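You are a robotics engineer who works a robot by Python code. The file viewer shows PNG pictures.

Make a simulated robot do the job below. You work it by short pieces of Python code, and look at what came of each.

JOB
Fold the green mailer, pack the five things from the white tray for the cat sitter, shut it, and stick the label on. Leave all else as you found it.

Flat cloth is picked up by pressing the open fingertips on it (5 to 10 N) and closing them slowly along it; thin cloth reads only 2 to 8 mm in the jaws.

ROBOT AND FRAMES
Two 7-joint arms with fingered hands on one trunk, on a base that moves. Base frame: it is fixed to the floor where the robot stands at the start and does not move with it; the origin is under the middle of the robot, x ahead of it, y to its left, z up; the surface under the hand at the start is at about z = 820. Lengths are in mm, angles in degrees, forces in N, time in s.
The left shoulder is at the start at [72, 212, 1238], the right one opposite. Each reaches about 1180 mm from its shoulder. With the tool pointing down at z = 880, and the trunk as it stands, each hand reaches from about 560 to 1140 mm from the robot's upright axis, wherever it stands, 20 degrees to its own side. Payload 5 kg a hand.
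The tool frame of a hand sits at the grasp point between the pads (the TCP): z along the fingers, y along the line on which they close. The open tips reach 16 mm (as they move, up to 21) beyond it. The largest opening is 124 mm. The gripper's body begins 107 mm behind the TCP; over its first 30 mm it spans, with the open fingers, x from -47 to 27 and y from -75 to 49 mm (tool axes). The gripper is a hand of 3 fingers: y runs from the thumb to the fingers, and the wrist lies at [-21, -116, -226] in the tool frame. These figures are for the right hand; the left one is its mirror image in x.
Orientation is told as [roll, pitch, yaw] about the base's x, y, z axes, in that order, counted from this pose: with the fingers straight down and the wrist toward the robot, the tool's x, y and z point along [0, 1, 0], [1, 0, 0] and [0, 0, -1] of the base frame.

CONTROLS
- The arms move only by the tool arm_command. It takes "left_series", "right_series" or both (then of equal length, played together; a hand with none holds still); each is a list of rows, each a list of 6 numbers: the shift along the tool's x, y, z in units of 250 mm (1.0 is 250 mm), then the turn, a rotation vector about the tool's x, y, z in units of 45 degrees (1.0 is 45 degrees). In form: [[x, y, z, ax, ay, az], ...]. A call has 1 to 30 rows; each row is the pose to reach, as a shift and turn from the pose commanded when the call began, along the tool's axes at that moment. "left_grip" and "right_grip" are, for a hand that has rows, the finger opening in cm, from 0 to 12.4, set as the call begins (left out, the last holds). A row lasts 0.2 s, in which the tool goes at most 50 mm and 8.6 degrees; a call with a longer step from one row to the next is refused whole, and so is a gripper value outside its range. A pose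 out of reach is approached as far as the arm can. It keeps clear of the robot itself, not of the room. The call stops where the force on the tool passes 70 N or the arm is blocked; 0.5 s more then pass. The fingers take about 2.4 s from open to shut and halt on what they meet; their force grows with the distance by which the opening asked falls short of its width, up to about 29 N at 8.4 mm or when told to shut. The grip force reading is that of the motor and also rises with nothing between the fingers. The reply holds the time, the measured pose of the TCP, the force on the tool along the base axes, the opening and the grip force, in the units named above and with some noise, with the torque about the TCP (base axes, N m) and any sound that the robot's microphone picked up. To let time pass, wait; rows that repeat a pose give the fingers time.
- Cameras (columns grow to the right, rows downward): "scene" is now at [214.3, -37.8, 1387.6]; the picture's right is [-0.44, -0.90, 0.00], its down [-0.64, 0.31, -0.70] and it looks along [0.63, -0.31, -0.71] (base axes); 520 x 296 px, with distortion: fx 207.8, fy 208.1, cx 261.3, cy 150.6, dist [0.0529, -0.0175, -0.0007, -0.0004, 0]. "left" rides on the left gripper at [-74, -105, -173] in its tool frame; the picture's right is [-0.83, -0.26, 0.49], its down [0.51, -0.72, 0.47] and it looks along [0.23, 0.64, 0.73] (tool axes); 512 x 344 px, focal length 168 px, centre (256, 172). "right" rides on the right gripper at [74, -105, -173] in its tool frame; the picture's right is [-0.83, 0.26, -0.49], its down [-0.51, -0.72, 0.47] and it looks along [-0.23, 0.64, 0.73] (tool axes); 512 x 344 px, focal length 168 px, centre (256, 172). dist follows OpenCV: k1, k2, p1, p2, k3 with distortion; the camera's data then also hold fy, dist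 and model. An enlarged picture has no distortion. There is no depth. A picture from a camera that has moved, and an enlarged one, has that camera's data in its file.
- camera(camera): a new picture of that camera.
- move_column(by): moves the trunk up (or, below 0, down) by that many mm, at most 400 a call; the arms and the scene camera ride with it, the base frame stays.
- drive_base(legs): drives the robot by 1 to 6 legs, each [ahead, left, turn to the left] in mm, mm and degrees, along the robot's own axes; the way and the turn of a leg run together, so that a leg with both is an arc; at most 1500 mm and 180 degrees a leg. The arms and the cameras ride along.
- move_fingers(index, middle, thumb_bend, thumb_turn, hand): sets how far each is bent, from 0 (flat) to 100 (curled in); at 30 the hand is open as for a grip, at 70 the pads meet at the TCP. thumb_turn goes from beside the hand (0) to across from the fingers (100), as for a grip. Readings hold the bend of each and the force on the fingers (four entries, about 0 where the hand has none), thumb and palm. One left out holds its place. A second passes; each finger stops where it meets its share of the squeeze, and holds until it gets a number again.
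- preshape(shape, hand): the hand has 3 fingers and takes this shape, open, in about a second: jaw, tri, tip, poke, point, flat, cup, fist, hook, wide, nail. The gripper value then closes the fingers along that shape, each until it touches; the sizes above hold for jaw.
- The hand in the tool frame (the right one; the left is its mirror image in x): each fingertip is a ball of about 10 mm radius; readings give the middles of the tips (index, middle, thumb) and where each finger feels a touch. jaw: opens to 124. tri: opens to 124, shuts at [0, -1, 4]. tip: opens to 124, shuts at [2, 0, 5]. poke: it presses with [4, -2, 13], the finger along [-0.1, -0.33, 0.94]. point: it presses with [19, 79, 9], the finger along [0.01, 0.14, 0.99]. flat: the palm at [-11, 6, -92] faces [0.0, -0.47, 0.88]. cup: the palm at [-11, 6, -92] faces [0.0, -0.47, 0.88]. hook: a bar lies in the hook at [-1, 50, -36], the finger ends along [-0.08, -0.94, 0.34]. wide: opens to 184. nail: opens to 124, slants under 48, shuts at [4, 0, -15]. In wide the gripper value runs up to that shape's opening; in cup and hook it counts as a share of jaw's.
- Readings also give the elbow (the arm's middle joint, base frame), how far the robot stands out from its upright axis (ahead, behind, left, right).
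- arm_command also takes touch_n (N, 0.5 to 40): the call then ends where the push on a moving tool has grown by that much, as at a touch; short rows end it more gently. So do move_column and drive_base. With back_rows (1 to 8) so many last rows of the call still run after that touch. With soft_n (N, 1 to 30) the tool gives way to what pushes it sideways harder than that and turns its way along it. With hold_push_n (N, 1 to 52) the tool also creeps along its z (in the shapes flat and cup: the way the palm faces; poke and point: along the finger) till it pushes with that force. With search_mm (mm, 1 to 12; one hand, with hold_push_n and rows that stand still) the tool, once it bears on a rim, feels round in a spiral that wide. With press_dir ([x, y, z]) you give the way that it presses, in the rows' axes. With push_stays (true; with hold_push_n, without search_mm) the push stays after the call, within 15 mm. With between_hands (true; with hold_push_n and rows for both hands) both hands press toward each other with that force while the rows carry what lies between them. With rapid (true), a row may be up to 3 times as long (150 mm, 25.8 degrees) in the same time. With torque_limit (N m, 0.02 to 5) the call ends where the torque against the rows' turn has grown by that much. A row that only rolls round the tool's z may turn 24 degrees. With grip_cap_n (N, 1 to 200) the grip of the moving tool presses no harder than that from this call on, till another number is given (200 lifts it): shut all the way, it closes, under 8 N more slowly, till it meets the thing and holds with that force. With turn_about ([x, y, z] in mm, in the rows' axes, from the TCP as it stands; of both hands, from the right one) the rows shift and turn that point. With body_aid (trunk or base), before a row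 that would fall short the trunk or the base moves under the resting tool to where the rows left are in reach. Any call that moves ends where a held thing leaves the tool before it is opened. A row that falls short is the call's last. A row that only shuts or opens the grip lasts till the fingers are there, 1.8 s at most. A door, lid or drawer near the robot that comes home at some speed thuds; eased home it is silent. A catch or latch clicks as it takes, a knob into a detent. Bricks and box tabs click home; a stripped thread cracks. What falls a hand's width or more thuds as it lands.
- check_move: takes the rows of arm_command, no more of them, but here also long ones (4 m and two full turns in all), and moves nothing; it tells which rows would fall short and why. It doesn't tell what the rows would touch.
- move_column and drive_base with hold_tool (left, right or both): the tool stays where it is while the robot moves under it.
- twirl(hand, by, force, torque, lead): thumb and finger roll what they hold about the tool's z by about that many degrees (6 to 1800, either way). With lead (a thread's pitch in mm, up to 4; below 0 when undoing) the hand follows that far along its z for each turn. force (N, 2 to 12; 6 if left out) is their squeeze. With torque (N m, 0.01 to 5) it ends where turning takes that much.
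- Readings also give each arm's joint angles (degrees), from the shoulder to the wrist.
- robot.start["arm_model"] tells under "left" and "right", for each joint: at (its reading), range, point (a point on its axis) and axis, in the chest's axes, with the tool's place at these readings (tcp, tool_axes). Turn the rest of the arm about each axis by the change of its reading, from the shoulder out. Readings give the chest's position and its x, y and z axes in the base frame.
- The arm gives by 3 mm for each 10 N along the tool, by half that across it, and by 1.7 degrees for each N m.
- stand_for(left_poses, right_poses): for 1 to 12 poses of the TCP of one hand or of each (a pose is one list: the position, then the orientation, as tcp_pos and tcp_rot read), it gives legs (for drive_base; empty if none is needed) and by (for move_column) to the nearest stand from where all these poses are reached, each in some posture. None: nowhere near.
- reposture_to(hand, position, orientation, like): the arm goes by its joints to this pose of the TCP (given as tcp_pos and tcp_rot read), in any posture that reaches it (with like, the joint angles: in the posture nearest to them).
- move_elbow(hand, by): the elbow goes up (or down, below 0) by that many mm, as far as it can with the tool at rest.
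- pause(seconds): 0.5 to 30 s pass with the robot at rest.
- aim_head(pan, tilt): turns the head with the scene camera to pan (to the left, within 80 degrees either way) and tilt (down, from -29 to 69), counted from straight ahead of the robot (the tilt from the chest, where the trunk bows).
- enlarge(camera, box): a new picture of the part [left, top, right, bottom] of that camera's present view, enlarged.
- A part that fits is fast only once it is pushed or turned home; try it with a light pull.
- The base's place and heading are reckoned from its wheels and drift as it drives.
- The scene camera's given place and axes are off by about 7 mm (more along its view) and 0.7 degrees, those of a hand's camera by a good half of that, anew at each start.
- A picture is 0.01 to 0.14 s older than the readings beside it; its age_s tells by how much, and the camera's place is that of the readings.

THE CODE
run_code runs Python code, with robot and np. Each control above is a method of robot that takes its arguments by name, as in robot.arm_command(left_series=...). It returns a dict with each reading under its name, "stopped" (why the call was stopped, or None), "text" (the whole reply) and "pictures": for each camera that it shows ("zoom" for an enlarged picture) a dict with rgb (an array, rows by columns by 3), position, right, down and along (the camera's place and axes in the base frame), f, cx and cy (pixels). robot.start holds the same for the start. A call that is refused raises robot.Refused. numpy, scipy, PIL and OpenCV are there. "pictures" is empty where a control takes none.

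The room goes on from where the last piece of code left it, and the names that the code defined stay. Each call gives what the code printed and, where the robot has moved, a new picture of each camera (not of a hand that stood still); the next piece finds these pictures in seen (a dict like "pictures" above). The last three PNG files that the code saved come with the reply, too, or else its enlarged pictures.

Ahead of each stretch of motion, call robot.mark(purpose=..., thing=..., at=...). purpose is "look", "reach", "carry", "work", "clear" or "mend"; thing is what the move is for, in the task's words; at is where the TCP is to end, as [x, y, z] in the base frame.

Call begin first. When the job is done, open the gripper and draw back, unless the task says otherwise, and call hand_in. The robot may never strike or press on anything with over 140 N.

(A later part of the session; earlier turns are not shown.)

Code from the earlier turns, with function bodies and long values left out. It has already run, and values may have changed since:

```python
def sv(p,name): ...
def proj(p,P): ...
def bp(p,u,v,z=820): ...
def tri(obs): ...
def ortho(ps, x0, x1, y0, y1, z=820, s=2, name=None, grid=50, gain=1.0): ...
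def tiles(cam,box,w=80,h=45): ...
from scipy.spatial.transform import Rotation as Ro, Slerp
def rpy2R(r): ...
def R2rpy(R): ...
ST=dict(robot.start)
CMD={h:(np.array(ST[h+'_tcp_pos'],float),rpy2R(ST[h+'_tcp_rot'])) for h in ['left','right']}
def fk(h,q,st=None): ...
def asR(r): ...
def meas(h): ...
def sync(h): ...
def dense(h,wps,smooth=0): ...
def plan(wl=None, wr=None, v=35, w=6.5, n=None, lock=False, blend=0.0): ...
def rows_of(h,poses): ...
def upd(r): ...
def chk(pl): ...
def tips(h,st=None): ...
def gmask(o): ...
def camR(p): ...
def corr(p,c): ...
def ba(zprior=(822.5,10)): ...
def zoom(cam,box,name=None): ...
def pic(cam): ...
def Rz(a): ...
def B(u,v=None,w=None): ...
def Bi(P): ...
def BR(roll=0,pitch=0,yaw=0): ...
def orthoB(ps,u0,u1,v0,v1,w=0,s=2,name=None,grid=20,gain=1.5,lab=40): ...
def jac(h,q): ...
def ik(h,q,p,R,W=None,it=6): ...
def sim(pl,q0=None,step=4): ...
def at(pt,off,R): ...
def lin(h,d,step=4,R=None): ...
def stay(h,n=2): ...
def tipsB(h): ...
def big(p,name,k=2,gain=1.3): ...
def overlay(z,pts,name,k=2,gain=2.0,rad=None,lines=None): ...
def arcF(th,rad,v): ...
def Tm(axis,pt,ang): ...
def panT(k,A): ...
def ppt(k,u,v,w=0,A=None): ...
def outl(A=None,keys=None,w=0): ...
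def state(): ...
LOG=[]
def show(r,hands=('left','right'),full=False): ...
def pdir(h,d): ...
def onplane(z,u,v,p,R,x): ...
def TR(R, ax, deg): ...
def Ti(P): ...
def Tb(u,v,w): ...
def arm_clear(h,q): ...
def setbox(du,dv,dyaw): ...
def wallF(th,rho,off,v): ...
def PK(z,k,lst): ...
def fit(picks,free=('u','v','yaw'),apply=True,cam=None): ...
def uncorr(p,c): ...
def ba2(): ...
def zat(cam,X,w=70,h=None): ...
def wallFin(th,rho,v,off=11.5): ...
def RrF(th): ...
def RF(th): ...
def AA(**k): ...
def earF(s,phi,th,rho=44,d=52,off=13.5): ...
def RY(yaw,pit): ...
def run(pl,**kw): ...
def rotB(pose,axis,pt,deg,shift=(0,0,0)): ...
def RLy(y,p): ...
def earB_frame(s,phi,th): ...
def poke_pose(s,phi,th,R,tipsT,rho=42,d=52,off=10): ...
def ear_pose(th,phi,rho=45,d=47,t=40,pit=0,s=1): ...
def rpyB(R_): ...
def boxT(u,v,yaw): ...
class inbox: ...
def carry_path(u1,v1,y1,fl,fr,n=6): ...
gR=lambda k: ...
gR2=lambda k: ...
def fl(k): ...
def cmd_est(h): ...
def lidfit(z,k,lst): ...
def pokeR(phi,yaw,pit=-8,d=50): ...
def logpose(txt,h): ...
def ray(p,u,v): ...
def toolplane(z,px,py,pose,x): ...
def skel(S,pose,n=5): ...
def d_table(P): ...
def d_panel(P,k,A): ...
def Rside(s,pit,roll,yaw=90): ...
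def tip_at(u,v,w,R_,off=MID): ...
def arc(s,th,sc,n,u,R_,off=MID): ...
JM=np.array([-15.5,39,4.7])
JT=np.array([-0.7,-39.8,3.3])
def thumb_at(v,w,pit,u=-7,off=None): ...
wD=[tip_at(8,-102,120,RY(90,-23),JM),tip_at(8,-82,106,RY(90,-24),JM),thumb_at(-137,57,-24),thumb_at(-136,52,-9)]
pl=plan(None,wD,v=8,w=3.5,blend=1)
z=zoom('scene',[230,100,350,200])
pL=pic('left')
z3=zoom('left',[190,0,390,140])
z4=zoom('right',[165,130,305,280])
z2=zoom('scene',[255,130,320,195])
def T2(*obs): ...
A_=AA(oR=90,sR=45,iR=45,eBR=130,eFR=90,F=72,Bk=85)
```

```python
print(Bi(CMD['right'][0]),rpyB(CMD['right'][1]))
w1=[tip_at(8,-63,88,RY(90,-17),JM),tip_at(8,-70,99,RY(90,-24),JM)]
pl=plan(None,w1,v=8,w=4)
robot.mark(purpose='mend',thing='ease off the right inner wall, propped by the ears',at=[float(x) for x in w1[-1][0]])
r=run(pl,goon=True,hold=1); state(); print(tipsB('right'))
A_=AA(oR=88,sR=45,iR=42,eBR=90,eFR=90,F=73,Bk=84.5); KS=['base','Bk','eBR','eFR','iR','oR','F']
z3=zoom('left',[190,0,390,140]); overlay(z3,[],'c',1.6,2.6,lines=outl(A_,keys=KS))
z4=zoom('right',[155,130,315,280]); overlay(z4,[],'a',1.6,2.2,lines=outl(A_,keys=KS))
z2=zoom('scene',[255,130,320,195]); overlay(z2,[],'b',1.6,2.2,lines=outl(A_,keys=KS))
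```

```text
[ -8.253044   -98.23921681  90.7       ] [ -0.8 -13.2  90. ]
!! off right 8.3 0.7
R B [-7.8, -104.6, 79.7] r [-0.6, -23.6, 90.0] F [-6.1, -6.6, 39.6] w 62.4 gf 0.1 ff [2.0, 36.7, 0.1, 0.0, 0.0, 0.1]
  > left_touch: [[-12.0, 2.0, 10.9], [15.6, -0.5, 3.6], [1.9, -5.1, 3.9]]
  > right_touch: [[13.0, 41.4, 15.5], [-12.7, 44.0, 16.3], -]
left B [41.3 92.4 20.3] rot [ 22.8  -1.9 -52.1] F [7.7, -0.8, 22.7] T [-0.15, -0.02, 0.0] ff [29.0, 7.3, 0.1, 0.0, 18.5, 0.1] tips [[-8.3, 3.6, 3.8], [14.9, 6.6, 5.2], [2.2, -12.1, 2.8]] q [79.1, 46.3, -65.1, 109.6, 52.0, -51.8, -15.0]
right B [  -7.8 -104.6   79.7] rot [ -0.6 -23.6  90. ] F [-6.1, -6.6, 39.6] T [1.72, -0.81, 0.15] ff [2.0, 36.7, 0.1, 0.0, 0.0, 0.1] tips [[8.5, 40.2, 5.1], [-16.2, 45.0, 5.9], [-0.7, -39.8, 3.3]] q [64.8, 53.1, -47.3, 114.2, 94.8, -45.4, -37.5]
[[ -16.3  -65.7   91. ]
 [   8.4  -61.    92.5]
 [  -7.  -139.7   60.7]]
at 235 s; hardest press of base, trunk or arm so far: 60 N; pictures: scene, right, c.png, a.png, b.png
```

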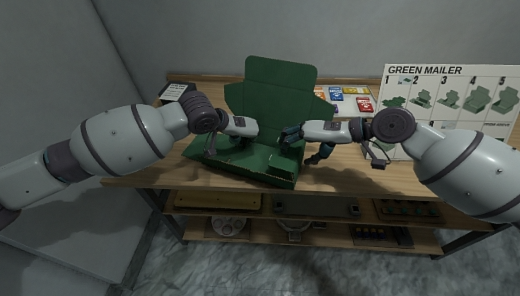

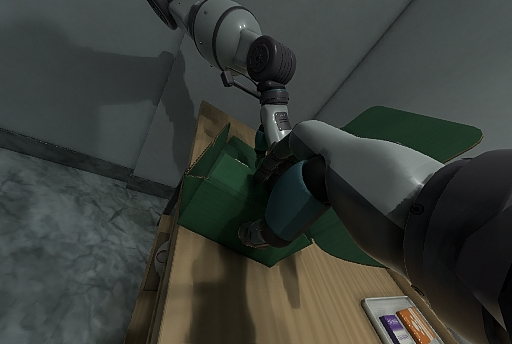

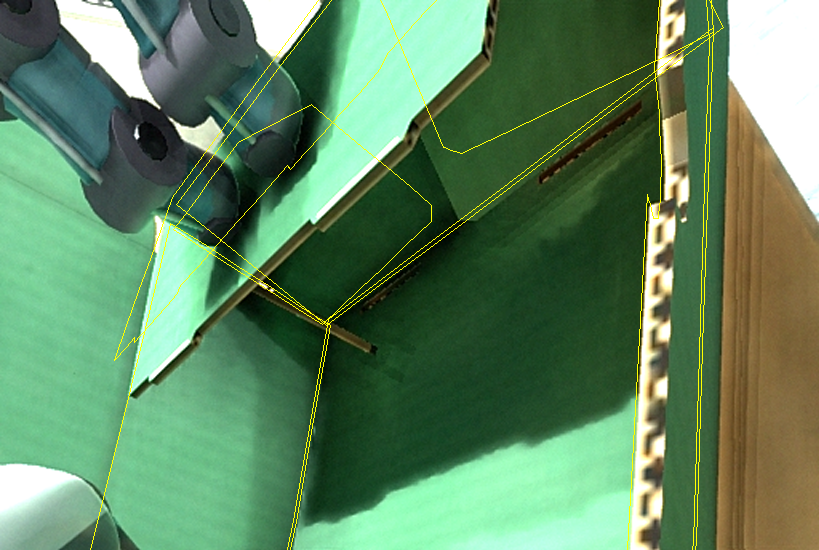

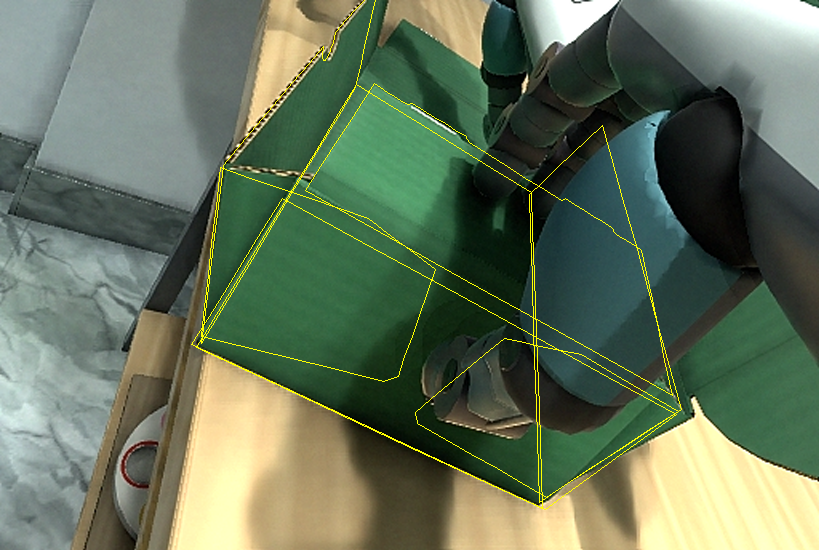

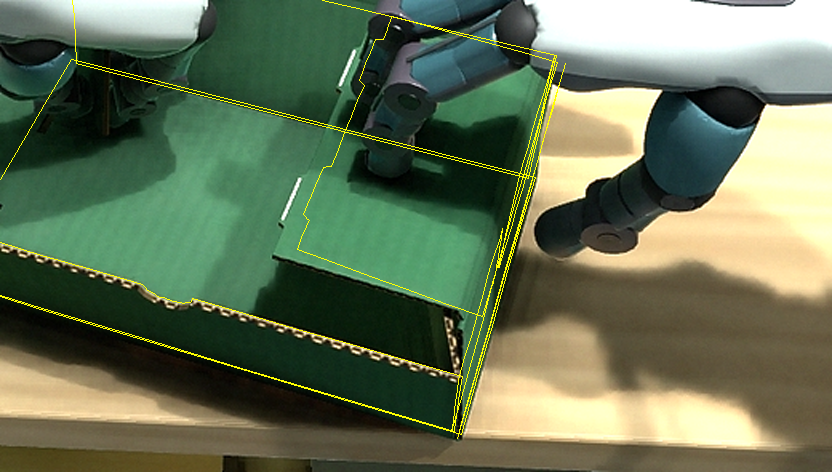

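```python
M0=logpose(LOG[-2],'right'); C0=wD[-1]; W=w1[-1]
C1=(C0[0]+C0[1]@(M0[1].T@(W[0]-M0[0])),C0[1]@M0[1].T@W[1]); print(Bi(C1[0]),rpyB(C1[1]))
CMD['right']=C1
pl=plan(None,[w1[-1]],v=8,w=3)
r=run(pl,goon=True,hold=2); state(); print(tipsB('right'))
z3=zoom('left',[190,0,390,140]); overlay(z3,[],'c',1.6,2.6,lines=outl(A_,keys=KS))
z4=zoom('right',[155,130,315,280]); overlay(z4,[],'a',1.6,2.2,lines=outl(A_,keys=KS))
z2=zoom('scene',[255,130,320,195]); overlay(z2,[],'b',1.6,2.2,lines=outl(A_,keys=KS))
```

```text
[  -6.9666564  -106.7201711    58.89615748] [  0.8 -19.8  89.8]
R B [-8.8, -105.6, 87.6] r [-0.4, -24.2, 90.3] F [0.7, -0.1, 2.6] w 56.1 gf 0.1 ff [0.0, 3.3, 0.0, 0.0, 0.0, 0.0]
  > left_touch: [[-12.0, 2.3, 11.4], [15.5, 0.0, 3.9], [1.7, -3.6, 4.3]]
  > right_touch: [-, [-11.8, 31.7, 14.3], -]
left B [41.6 92.1 20.2] rot [ 22.6  -1.8 -52.1] F [2.8, -0.4, 24.6] T [-0.18, 0.01, 0.06] ff [32.9, 6.6, 0.0, 0.0, 19.6, 0.0] tips [[-8.3, 3.6, 3.8], [14.9, 6.6, 5.2], [2.2, -12.1, 2.8]] q [79.2, 46.4, -65.0, 110.0, 52.0, -52.1, -14.8]
right B [  -8.8 -105.6   87.6] rot [ -0.4 -24.2  90.3] F [0.7, -0.1, 2.6] T [0.11, -0.09, -0.03] ff [0.0, 3.3, 0.0, 0.0, 0.0, 0.0] tips [[9.6, 37.9, 5.5], [-14.9, 34.1, 4.3], [-0.7, -39.8, 3.3]] q [64.6, 53.5, -46.3, 115.0, 95.8, -45.7, -37.6]
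[[ -18.6  -68.8   98.1]
 [   5.9  -72.7   97.8]
 [  -7.9 -140.6   68.3]]
at 238 s; hardest press of base, trunk or arm so far: 60 N; pictures: scene, right, c.png, a.png, b.png
```

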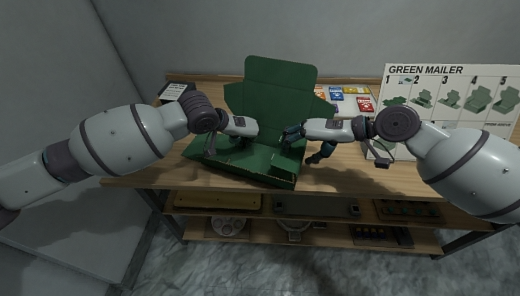

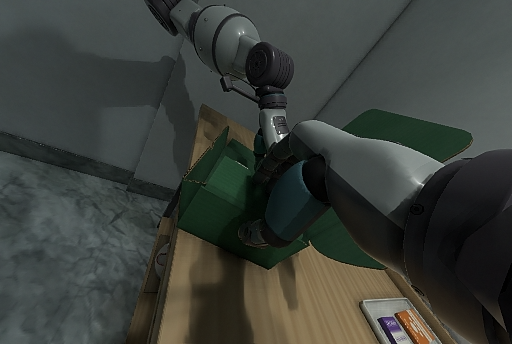

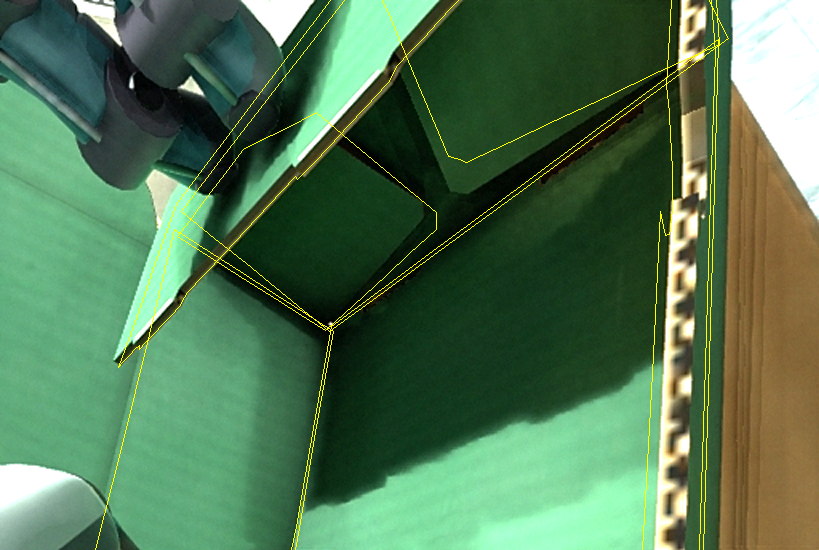

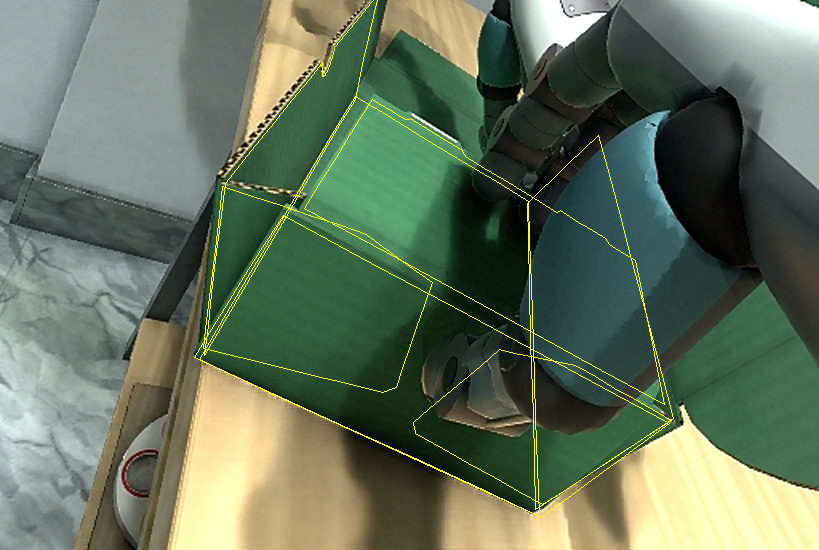

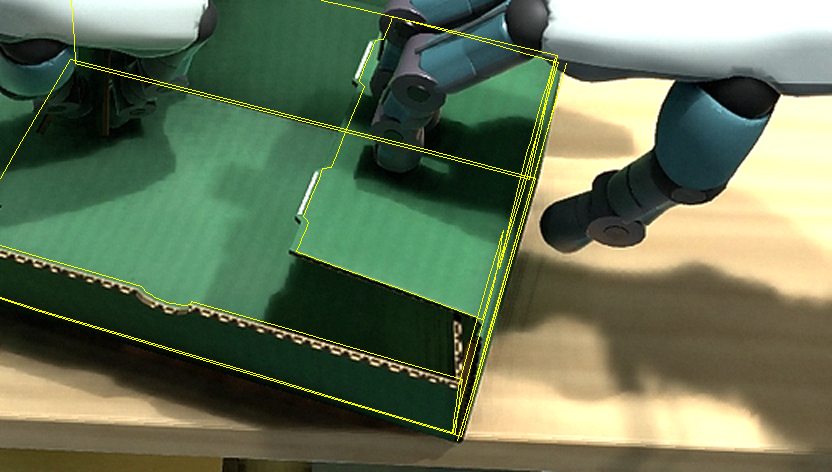

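```python
JT70=np.array([-0.5,-46,3.3]); JC70=np.array([-3,45,4.7]); JI70=np.array([9,45,4.7]); JM70=np.array([-15.3,45,4.7])
def tp(u,v,w,yaw,wf,roll=0,JT_=JT70,L=91):
    pit=-np.degrees(np.arcsin((wf-w)/L))-0.9; R_=TR(RY(yaw,pit),'y',roll); return (at(B(u,v,w),JT_,R_),R_)
wF=[tp(-55,-150,66,72,98),tp(-103,-144,66,55,98),tp(-121,-121,65,41,98),tp(-115,-107,65,34,98),tp(-88.5,-107,65,32,98)]
for pose in wF: print(Bi(pose[0]).round(0),rpyB(pose[1]),[Bi(pose[0]+pose[1]@t).round(0).tolist() for t in (JI70,JM70,JT70)])
pl=plan(None,wF,v=13,w=5,blend=0); q_=sim(pl)
print(robot.check_move(right_series=rows_of('right',pl['right']))['text'][:200])
wG=[tp(-88.5,-107,62,32,78),tp(-88.5,-107,58,28,58)]
sim({'right':wG},q0=q_)
for pose in wG: print(Bi(pose[0]).round(0),rpyB(pose[1]),[Bi(pose[0]+pose[1]@t).round(0).tolist() for t in (JI70,JM70,JT70)])
print([round(d_panel([p_+R_@JT70],'F',AA(F=71)),1) for p_,R_ in pl['right']])
```

```text
[ -43. -110.   86.] [ -0.  -21.5  72. ] [[-38.0, -66.0, 98.0], [-15.0, -74.0, 98.0], [-55.0, -150.0, 66.0]]
[ -80. -110.   86.] [  0.  -21.5  55. ] [[-62.0, -69.0, 98.0], [-42.0, -83.0, 98.0], [-103.0, -144.0, 66.0]]
[-90. -93.  85.] [  0.  -22.2  41. ] [[-63.0, -58.0, 98.0], [-47.0, -77.0, 98.0], [-121.0, -121.0, 65.0]]
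[-81. -83.  85.] [  0.  -22.2  34. ] [[-50.0, -52.0, 98.0], [-36.0, -72.0, 98.0], [-115.0, -107.0, 65.0]]
[-54. -85.  85.] [  0.  -22.2  32. ] [[-22.0, -54.0, 98.0], [-9.0, -75.0, 98.0], [-89.0, -107.0, 65.0]]
right n 14 q [ 48.  37. -43. 139.   5. -78.  45.] elbow [-522. -539.   57.] wrist [-344. -183.  251.] {'table': 162, 'wall': 765, 'card': 202} err 0.2
every row is in reach
right fingertips at the last pose, as now bent (base frame): [[631.0, -361.0, 916.0], [639.0, -385.0, 916.0], [566.0, -394.0, 889.0]]
right n 2 q [ 57.  31. -42. 131.  22. -97.  44.] elbow [-453. -496.   65.] wrist [-272. -157.  286.] {'table': 146, 'wall': 742, 'card': 291} err 0.1
[-51. -83.  74.] [  0. -11.  32.] [[-18.0, -51.0, 78.0], [-5.0, -72.0, 78.0], [-89.0, -107.0, 62.0]]
[-48. -85.  62.] [-0.  -0.9 28. ] [[-13.0, -56.0, 58.0], [-1.0, -77.0, 58.0], [-89.0, -107.0, 58.0]]
[np.float64(80.1), np.float64(69.3), np.float64(58.9), np.float64(48.6), np.float64(38.0), np.float64(29.1), np.float64(23.8), np.float64(19.0), np.float64(15.3), np.float64(17.0), np.float64(16.1), np.float64(10.6), np.float64(0.0), np.float64(9.6)]
at 238 s; hardest press of base, trunk or arm so far: 60 N; pictures: scene
```

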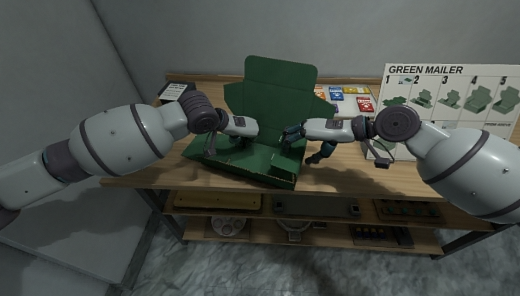

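```python
pl=plan(None,wF[:4],v=14,w=5.5,blend=0)
last=[(wF[3][0]+(wF[4][0]-wF[3][0])*k,Slerp([0,1],Ro.from_matrix([wF[3][1],wF[4][1]]))(k).as_matrix()) for k in (0.3,0.55,0.8,1.0)]
pl={'right':pl['right']+last}
robot.mark(purpose='mend',thing='stand the front wall upright with the thumb, so its ear clears the inner wall',at=[float(x) for x in wF[-1][0]])
r=run(pl,goon=True,hold=1,right_grip=7.0); state(); print(tipsB('right'))
A_=AA(oR=88,sR=45,iR=42,eBR=90,eFR=90,F=89,Bk=84.5)
z3=zoom('left',[190,0,390,140]); overlay(z3,[],'c',1.6,2.6,lines=outl(A_,keys=KS))
z4=zoom('right',[155,130,355,280]); overlay(z4,[],'a',1.6,2.2,lines=outl(A_,keys=KS))
z2=zoom('scene',[215,120,320,200]); overlay(z2,[],'b',1.6,2.2,lines=outl(A_,keys=KS))
```

```text
R B [-53.0, -84.0, 86.2] r [-0.1, -22.4, 32.1] F [-2.3, 0.5, 1.1] w 72.9 gf 5.9 ff [0.0, 1.2, 0.0, 0.1, 1.5, 0.0]
  > left_touch: [[-13.3, 2.3, 10.9], [16.2, 0.1, 4.1], [1.1, -4.4, 4.8]]
  > right_touch: [-, [-10.2, 43.8, 17.3], [-5.3, -38.6, 7.8]]
left B [41.6 92.1 20.2] rot [ 22.6  -1.8 -52.1] F [2.2, -0.3, 24.9] T [-0.16, 0.01, 0.09] ff [33.1, 6.4, 0.1, 0.0, 19.7, 0.0] tips [[-8.3, 3.6, 3.8], [14.9, 6.6, 5.2], [2.2, -12.1, 2.8]] q [79.3, 46.4, -65.0, 110.0, 52.1, -52.2, -14.7]
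right B [-53.  -84.   86.2] rot [ -0.1 -22.4  32.1] F [-2.3, 0.5, 1.1] T [0.04, 0.03, -0.05] ff [0.0, 1.2, 0.0, 0.1, 1.5, 0.0] tips [[7.5, 44.6, 4.5], [-16.7, 45.3, 4.5], [0.1, -47.0, 4.0]] q [47.7, 36.2, -41.9, 138.9, 4.6, -77.9, 43.8]
[[ -20.6  -54.8   99. ]
 [  -7.2  -75.    99.3]
 [ -88.5 -106.2   64.6]]
at 241 s; hardest press of base, trunk or arm so far: 60 N; pictures: scene, right, c.png, a.png, b.png
```

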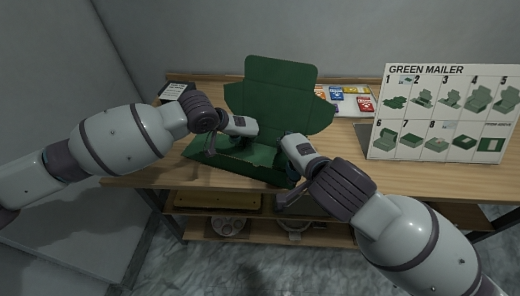

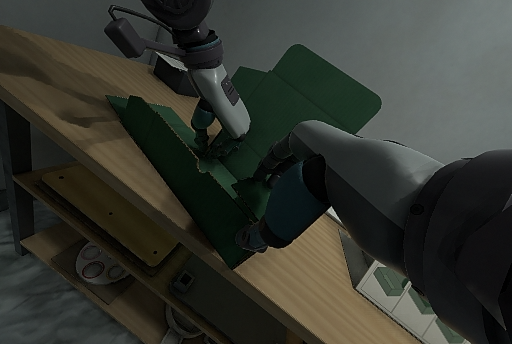

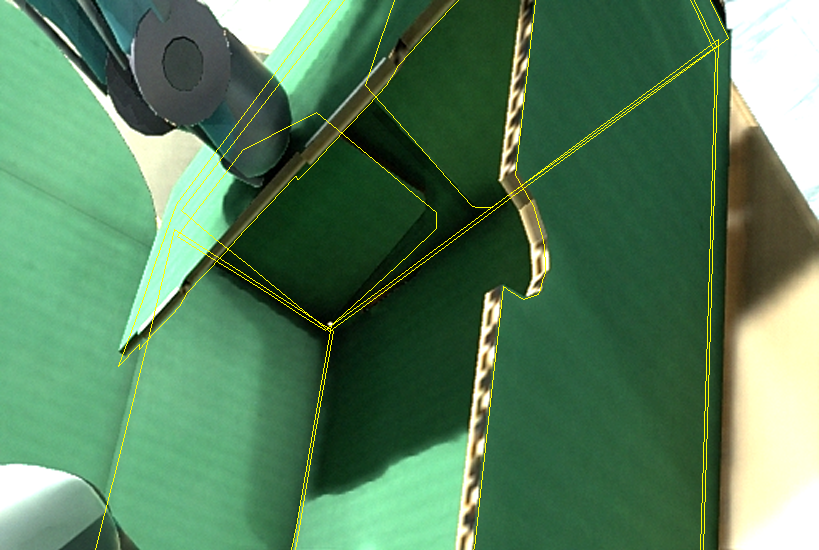

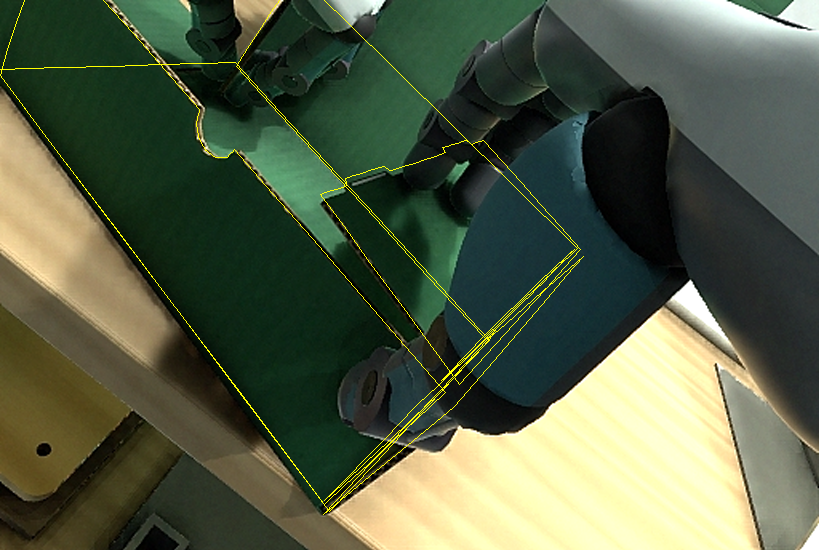

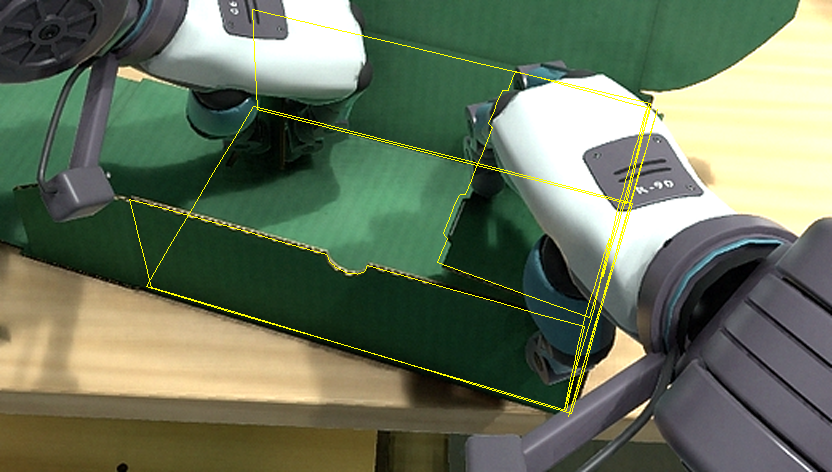

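```python
wG=[tp(-89.5,-107,63,32,80),tp(-89.5,-107,60,32,58)]
pl=plan(None,wG,v=6,w=3.2,blend=1); sim(pl)
robot.mark(purpose='work',thing='roll the right inner wall over the ears',at=[float(x) for x in wG[-1][0]])
r=run(pl,goon=True,touch_n=9); state(); print(tipsB('right'))
A_=AA(oR=86,sR=65,iR=65,eBR=88,eFR=88,F=89,Bk=84.5)
z3=zoom('left',[190,0,390,140]); overlay(z3,[],'c',1.6,2.6,lines=outl(A_,keys=KS))
z4=zoom('right',[155,130,355,280]); overlay(z4,[],'a',1.6,2.2,lines=outl(A_,keys=KS))
z2=zoom('scene',[215,120,320,200]); overlay(z2,[],'b',1.6,2.2,lines=outl(A_,keys=KS))
```

```text
right n 8 q [ 58.  31. -41. 130.  25. -97.  40.] elbow [-451. -495.   66.] wrist [-266. -160.  289.] {'table': 145, 'wall': 745, 'card': 288} err 0.0
R B [-51.9, -80.2, 67.0] r [-0.2, -0.7, 32.2] F [-0.5, 2.7, 7.6] w 66.4 gf 1.0 ff [0.0, 7.9, 0.0, 0.1, 1.0, 0.1]
  > left_touch: [[-13.3, 2.2, 10.8], [16.4, 0.0, 3.6], [1.1, -5.5, 3.5]]
  > right_touch: [-, [-21.9, 40.3, 15.3], [-5.7, -36.4, 4.1]]
left B [41.6 92.1 20.2] rot [ 22.5  -1.9 -52. ] F [3.1, -1.3, 24.7] T [-0.21, 0.02, 0.09] ff [37.0, 6.2, 0.0, 0.0, 19.1, 0.0] tips [[-8.3, 3.6, 3.8], [14.9, 6.6, 5.2], [1.3, -13.8, 2.7]] q [79.2, 46.4, -65.0, 110.0, 52.1, -52.1, -14.7]
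right B [-51.9 -80.2  67. ] rot [-0.2 -0.7 32.2] F [-0.5, 2.7, 7.6] T [-0.01, -0.35, 0.09] ff [0.0, 7.9, 0.0, 0.1, 1.0, 0.1] tips [[8.6, 41.3, 4.9], [-15.5, 43.8, 4.2], [-0.2, -44.8, 2.8]] q [57.3, 30.3, -41.0, 130.6, 24.4, -96.7, 39.8]
[[ -21.5  -50.9   62.6]
 [  -6.5  -69.9   63.4]
 [ -89.6 -104.2   63.7]]
at 243 s; hardest press of base, trunk or arm so far: 60 N; pictures: scene, right, c.png, a.png, b.png
```

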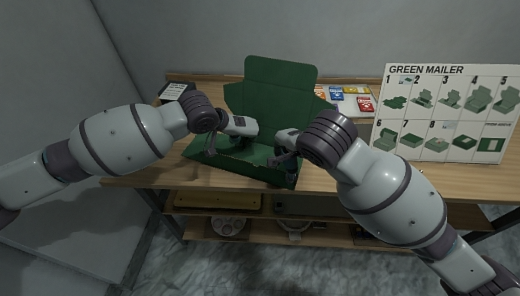

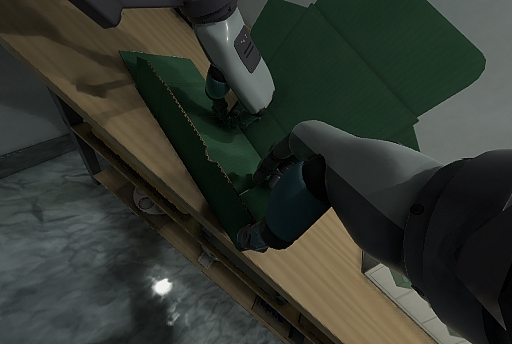

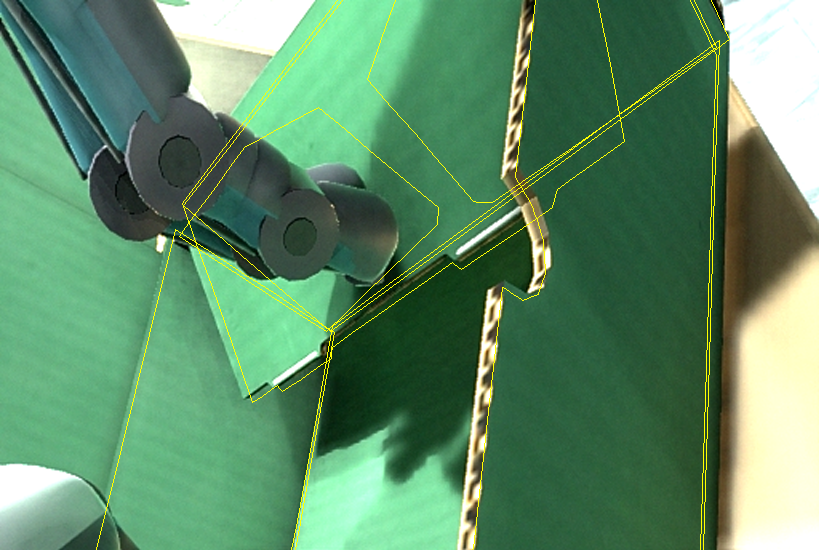

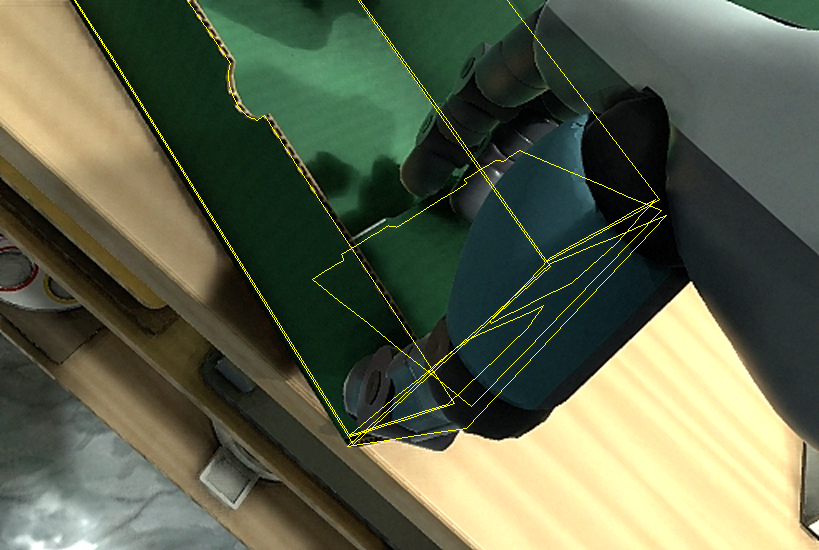

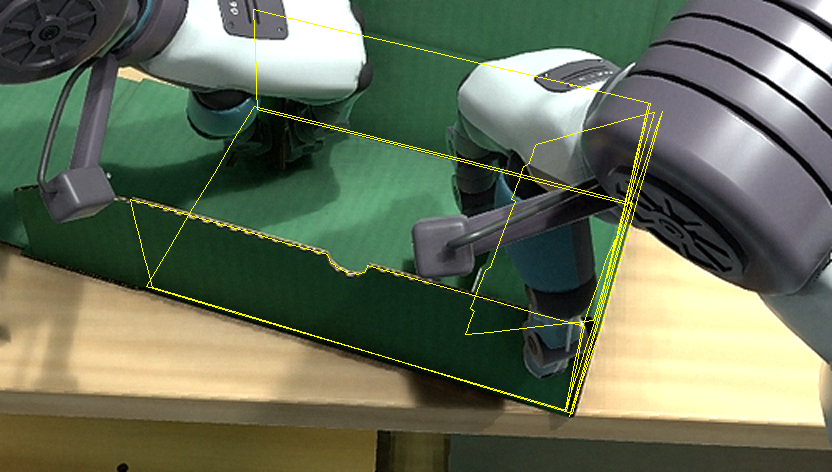

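```python
def jm(op): return np.array([-15.4,op/2+9.5,4.7])
def jt(op): return np.array([-0.3,-op/2-10.5,3.3])
def mp(M,psi,op,pit=0): 
    R_=RY(psi,pit); return (at(B(*M),jm(op),R_),R_)
print(Bi(CMD['right'][0]),Bi(CMD['right'][0]+CMD['right'][1]@jm(70)))
M=(-6,-71,61)
rowsA=[mp(M,32,80,-.5),mp(M,34,90),mp(M,39,90),mp(M,45,90),mp(M,51,90),mp(M,57,90),mp(M,62,90)]
for pose,op in zip(rowsA,[80]+[90]*6): print(Bi(pose[0]+pose[1]@jt(op)).round(0),round(d_panel([pose[0]+pose[1]@jt(op)],'oR',AA(oR=84)),1))
sim({'right':rowsA})
robot.mark(purpose='work',thing='roll the right inner wall: thumb to the outer wall',at=[float(x) for x in rowsA[-1][0]])
r=run({'right':rowsA},goon=True,right_grip=9.0); state(); print(tipsB('right'))
A_=AA(oR=86,sR=62,iR=62,eBR=88,eFR=88,F=84,Bk=84.5)
z3=zoom('left',[190,0,390,140]); overlay(z3,[],'c',1.6,2.6,lines=outl(A_,keys=KS))
z4=zoom('right',[155,130,355,280]); overlay(z4,[],'a',1.6,2.2,lines=outl(A_,keys=KS))
z2=zoom('scene',[215,120,320,200]); overlay(z2,[],'b',1.6,2.2,lines=outl(A_,keys=KS))
```

```text
[-50.73796249 -82.18920154  63.01143288] [ -4.86480602 -71.6838194   58.03243078]
[ -99. -111.   62.] 27.0
[-106. -120.   62.] 28.3
[-101. -128.   62.] 22.0
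[ -94. -138.   62.] 16.5
[ -87. -147.   62.] 16.7
[ -79. -155.   62.] 22.7
[ -71. -161.   62.] 28.7
right n 7 q [ 58.  40. -37. 127.  50. -81.  11.] elbow [-468. -562.  107.] wrist [-230. -237.  291.] {'table': 149, 'wall': 746, 'card': 276} err 0.1
R B [-45.4, -109.8, 66.2] r [-0.4, -0.1, 61.8] F [1.3, 1.4, 0.8] w 91.3 gf 0.0 ff [0.1, 2.1, 0.0, 0.0, 0.0, 0.0]
  > left_touch: [[-13.5, 2.0, 10.2], [15.8, 0.1, 3.5], [0.4, -5.0, 3.9]]
  > right_touch: [-, [-22.0, 56.6, 16.8], -]
left B [41.6 92.1 20.1] rot [ 22.5  -1.9 -52.1] F [2.7, -1.3, 25.2] T [-0.2, 0.0, 0.1] ff [38.3, 6.1, 0.1, 0.0, 19.4, 0.0] tips [[-8.3, 3.6, 3.8], [14.9, 6.6, 5.2], [1.3, -13.8, 2.7]] q [79.2, 46.4, -65.0, 110.0, 52.1, -52.1, -14.7]
right B [ -45.4 -109.8   66.2] rot [-0.4 -0.1 61.8] F [1.3, 1.4, 0.8] T [0.04, -0.11, 0.0] ff [0.1, 2.1, 0.0, 0.0, 0.0, 0.0] tips [[9.0, 54.1, 5.0], [-16.2, 55.8, 5.3], [0.0, -56.7, 3.1]] q [58.6, 39.9, -38.0, 127.2, 49.1, -81.0, 12.0]
[[ -27.7  -57.8   61.2]
 [  -4.7  -68.2   61.1]
 [ -72.1 -159.7   63. ]]
at 245 s; hardest press of base, trunk or arm so far: 60 N; pictures: scene, right, c.png, a.png, b.png
```

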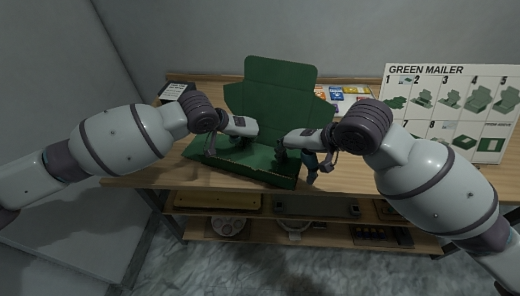

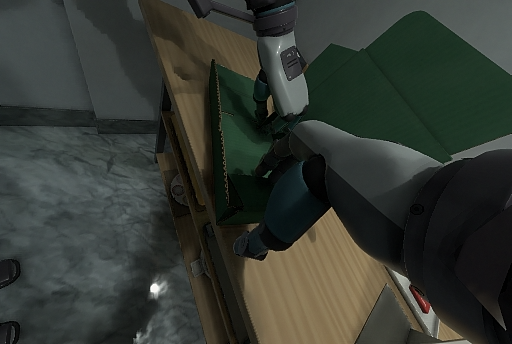

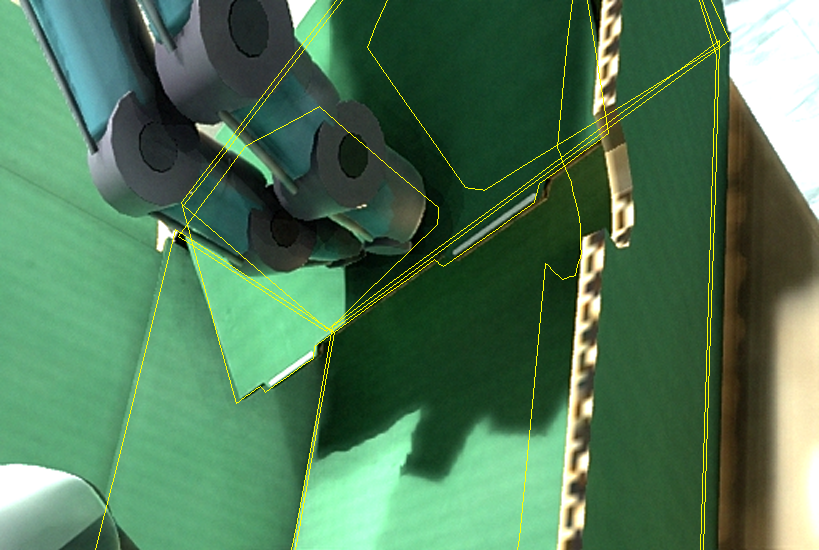

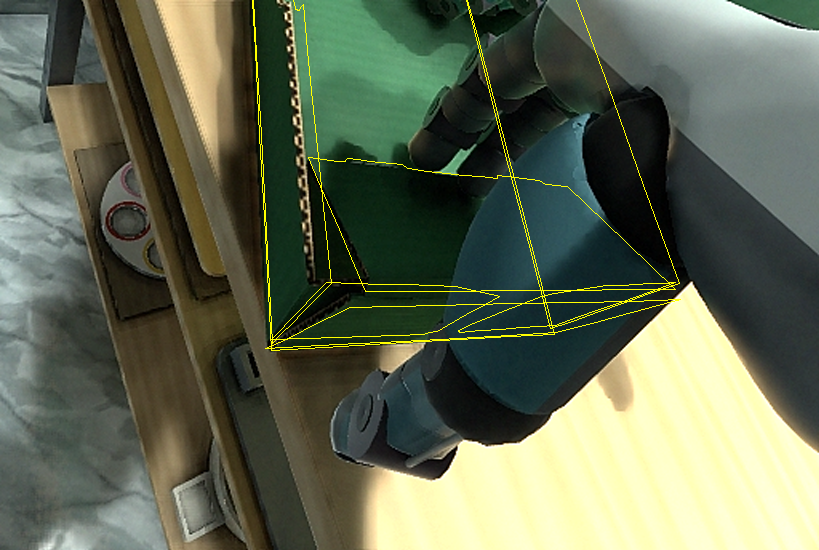

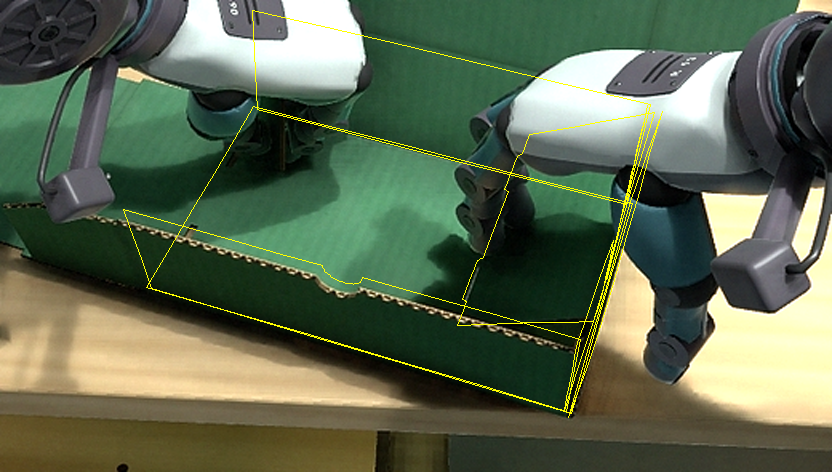

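```python
rowsB=[mp((-5,-69,61),66,80),mp((-5,-69,61),70,70),mp((-4,-69,61),75,60),mp((-3,-71,59),80,50),mp((-1,-78,53),84,40),mp((2,-82,48),88,34)]
sim({'right':rowsB})
robot.mark(purpose='work',thing='roll the right inner wall down',at=[float(x) for x in rowsB[-1][0]])
r=run({'right':rowsB},goon=True,right_grip=3.4,hold=1); state(); print(tipsB('right'))
A_=AA(oR=90,sR=72,iR=75,eBR=90,eFR=90,F=80,Bk=84.5)
z3=zoom('left',[190,0,390,140]); overlay(z3,[],'c',1.6,2.6,lines=outl(A_,keys=KS))
z4=zoom('right',[155,130,355,280]); overlay(z4,[],'a',1.6,2.2,lines=outl(A_,keys=KS))
z2=zoom('scene',[215,120,320,200]); overlay(z2,[],'b',1.6,2.2,lines=outl(A_,keys=KS))
```

```text
right n 6 q [ 64.  40. -40. 115.  70. -77. -20.] elbow [-438. -562.  129.] wrist [-150. -261.  278.] {'table': 131, 'wall': 824, 'card': 218} err 0.0
STOPPED: stopped in row 7 (right hand): the held thing left the tool; the commanded pose is now the measured one
R B [-18.4, -104.7, 57.5] r [0.4, -0.9, 87.6] F [-0.7, 4.0, 2.9] w 58.3 gf 5.0 ff [4.6, 0.0, 0.0, 0.0, 0.5, 0.0]
  > left_touch: [[-13.1, 1.4, 11.2], [15.3, 0.1, 4.5], [1.2, -5.0, 3.6]]
  > right_touch: [[8.5, 28.8, 10.6], -, [0.8, -21.1, 2.9]]
R B [-13.5, -106.0, 56.4] r [0.1, -0.7, 87.9] F [-4.9, 7.8, 9.9] w 57.7 gf 5.2 ff [10.7, 0.0, 0.0, 0.0, 0.1, 0.1]
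  > left_touch: [[-13.4, 3.3, 12.6], [16.5, 0.0, 3.8], [1.2, -5.0, 3.9]]
  > right_touch: [[11.2, 31.5, 12.4], -, -]
left B [41.5 92.  20.1] rot [ 22.5  -2.1 -52.1] F [4.5, -2.7, 24.0] T [-0.3, -0.02, 0.1] ff [38.6, 6.1, 0.0, 0.0, 18.5, 0.1] tips [[-8.3, 3.6, 3.8], [14.9, 6.6, 5.2], [1.3, -13.8, 2.7]] q [79.1, 46.3, -65.0, 109.9, 52.0, -51.9, -14.7]
right B [ -13.5 -106.    56.4] rot [ 0.1 -0.7 87.9] F [-4.9, 7.8, 9.9] T [0.34, 0.06, 0.11] ff [10.7, 0.0, 0.0, 0.0, 0.1, 0.1] tips [[9.8, 34.0, 4.7], [-16.0, 51.7, 5.4], [-0.1, -30.8, 3.0]] q [63.6, 40.0, -39.3, 115.1, 70.4, -77.1, -20.0]
[[ -22.1  -71.6   52.1]
 [   4.3  -54.9   51.6]
 [ -14.5 -136.8   53. ]]
at 250 s; hardest press of base, trunk or arm so far: 60 N; pictures: scene, right, c.png, a.png, b.png
```

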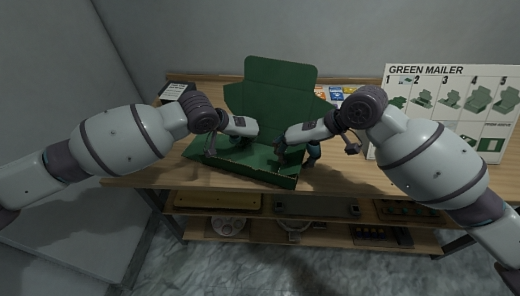

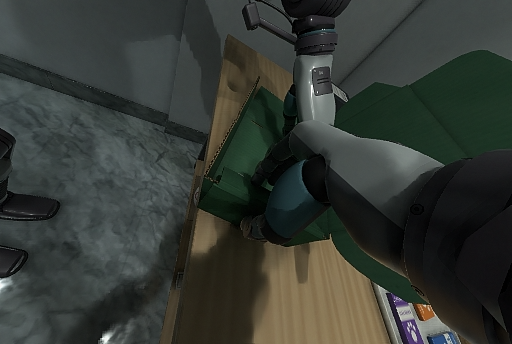

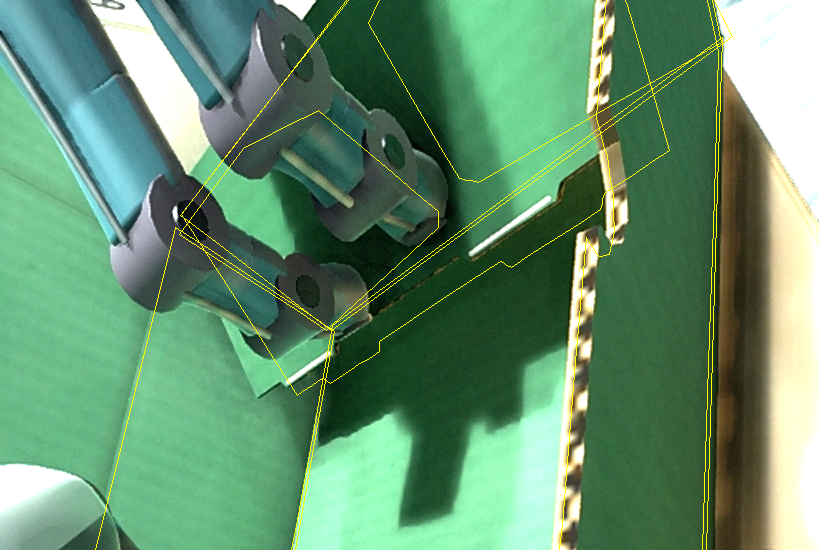

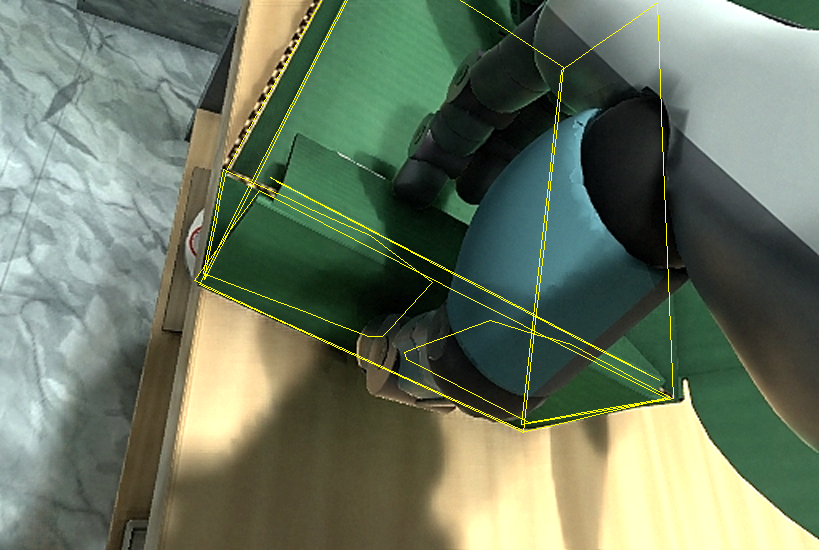

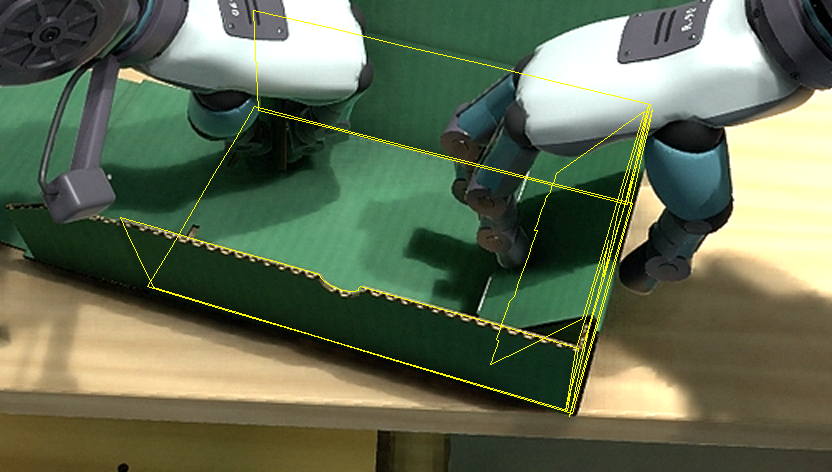

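```python
robot.mark(purpose='work',thing='hold the mailer down, letting the rear ear sink',at=[float(x) for x in CMD['left'][0]])
r=run(stay('left',2),left_grip=0,grip_cap_n=4,hold_push_n=25,press_dir=pdir('left',[0,0,-1]),push_stays=True)
robot.mark(purpose='mend',thing='middle finger holds the inner wall, index reaches over the front wall',at=[float(x) for x in CMD['right'][0]])
r=robot.move_fingers(index=2,middle=52,hand='right'); upd(r); state(); print(ST['right_bend'],tipsB('right'))
A_=AA(oR=90,sR=62,iR=64,eBR=90,eFR=90,F=79,Bk=84.5)
z3=zoom('left',[190,0,390,140]); overlay(z3,[],'c',1.6,2.6,lines=outl(A_,keys=KS))
z=zoom('scene',[160,40,345,200]); overlay(z,[],'b',2.4,1.3,lines=outl(A_))
```

```text
STOPPED: stopped in row 1 (right hand): the held thing left the tool; the commanded pose is now the measured one
L B [43.3, 92.6, 20.8] r [22.4, -2.2, -52.1] F [-1.4, -1.3, 2.9] w 0.3 gf 11.0 ff [9.6, 5.2, 0.0, 0.0, 11.1, 0.1]
  > left_touch: [[-10.0, -0.3, 8.7], [15.9, 0.1, 4.0], [1.1, -5.4, 4.6]]
  > right_touch: [[8.7, 26.8, 9.6], -, [0.3, -21.9, 3.7]]
left B [43.7 92.4 20.7] rot [ 22.6  -2.1 -52.2] F [-1.0, -0.1, 4.2] T [0.01, 0.04, -0.03] ff [4.2, 2.8, 0.1, 0.1, 4.7, 0.0] tips [[-8.9, 4.8, 3.8], [15.5, 7.7, 4.6], [1.2, -14.0, 3.8]] q [79.1, 46.4, -64.8, 110.1, 51.9, -51.9, -14.7]
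right B [ -12.3 -104.4   54.8] rot [ 0. -1. 88.] F [1.5, 1.0, 2.0] T [0.07, -0.08, -0.03] ff [0.1, 2.8, 0.0, 0.0, 0.5, 0.0] tips [[14.1, 92.5, -7.2], [-15.2, 34.7, 3.6], [-0.2, -33.3, 2.8]] q [63.6, 39.9, -39.2, 115.1, 70.4, -76.9, -20.2]
[19.0, 54.0, 52.0, 100.0] [[ -23.2  -11.7   63.6]
 [   4.1  -70.2   51.8]
 [ -13.3 -137.7   51.4]]
at 252 s; hardest press of base, trunk or arm so far: 60 N; pictures: scene, right, c.png, b.png
```

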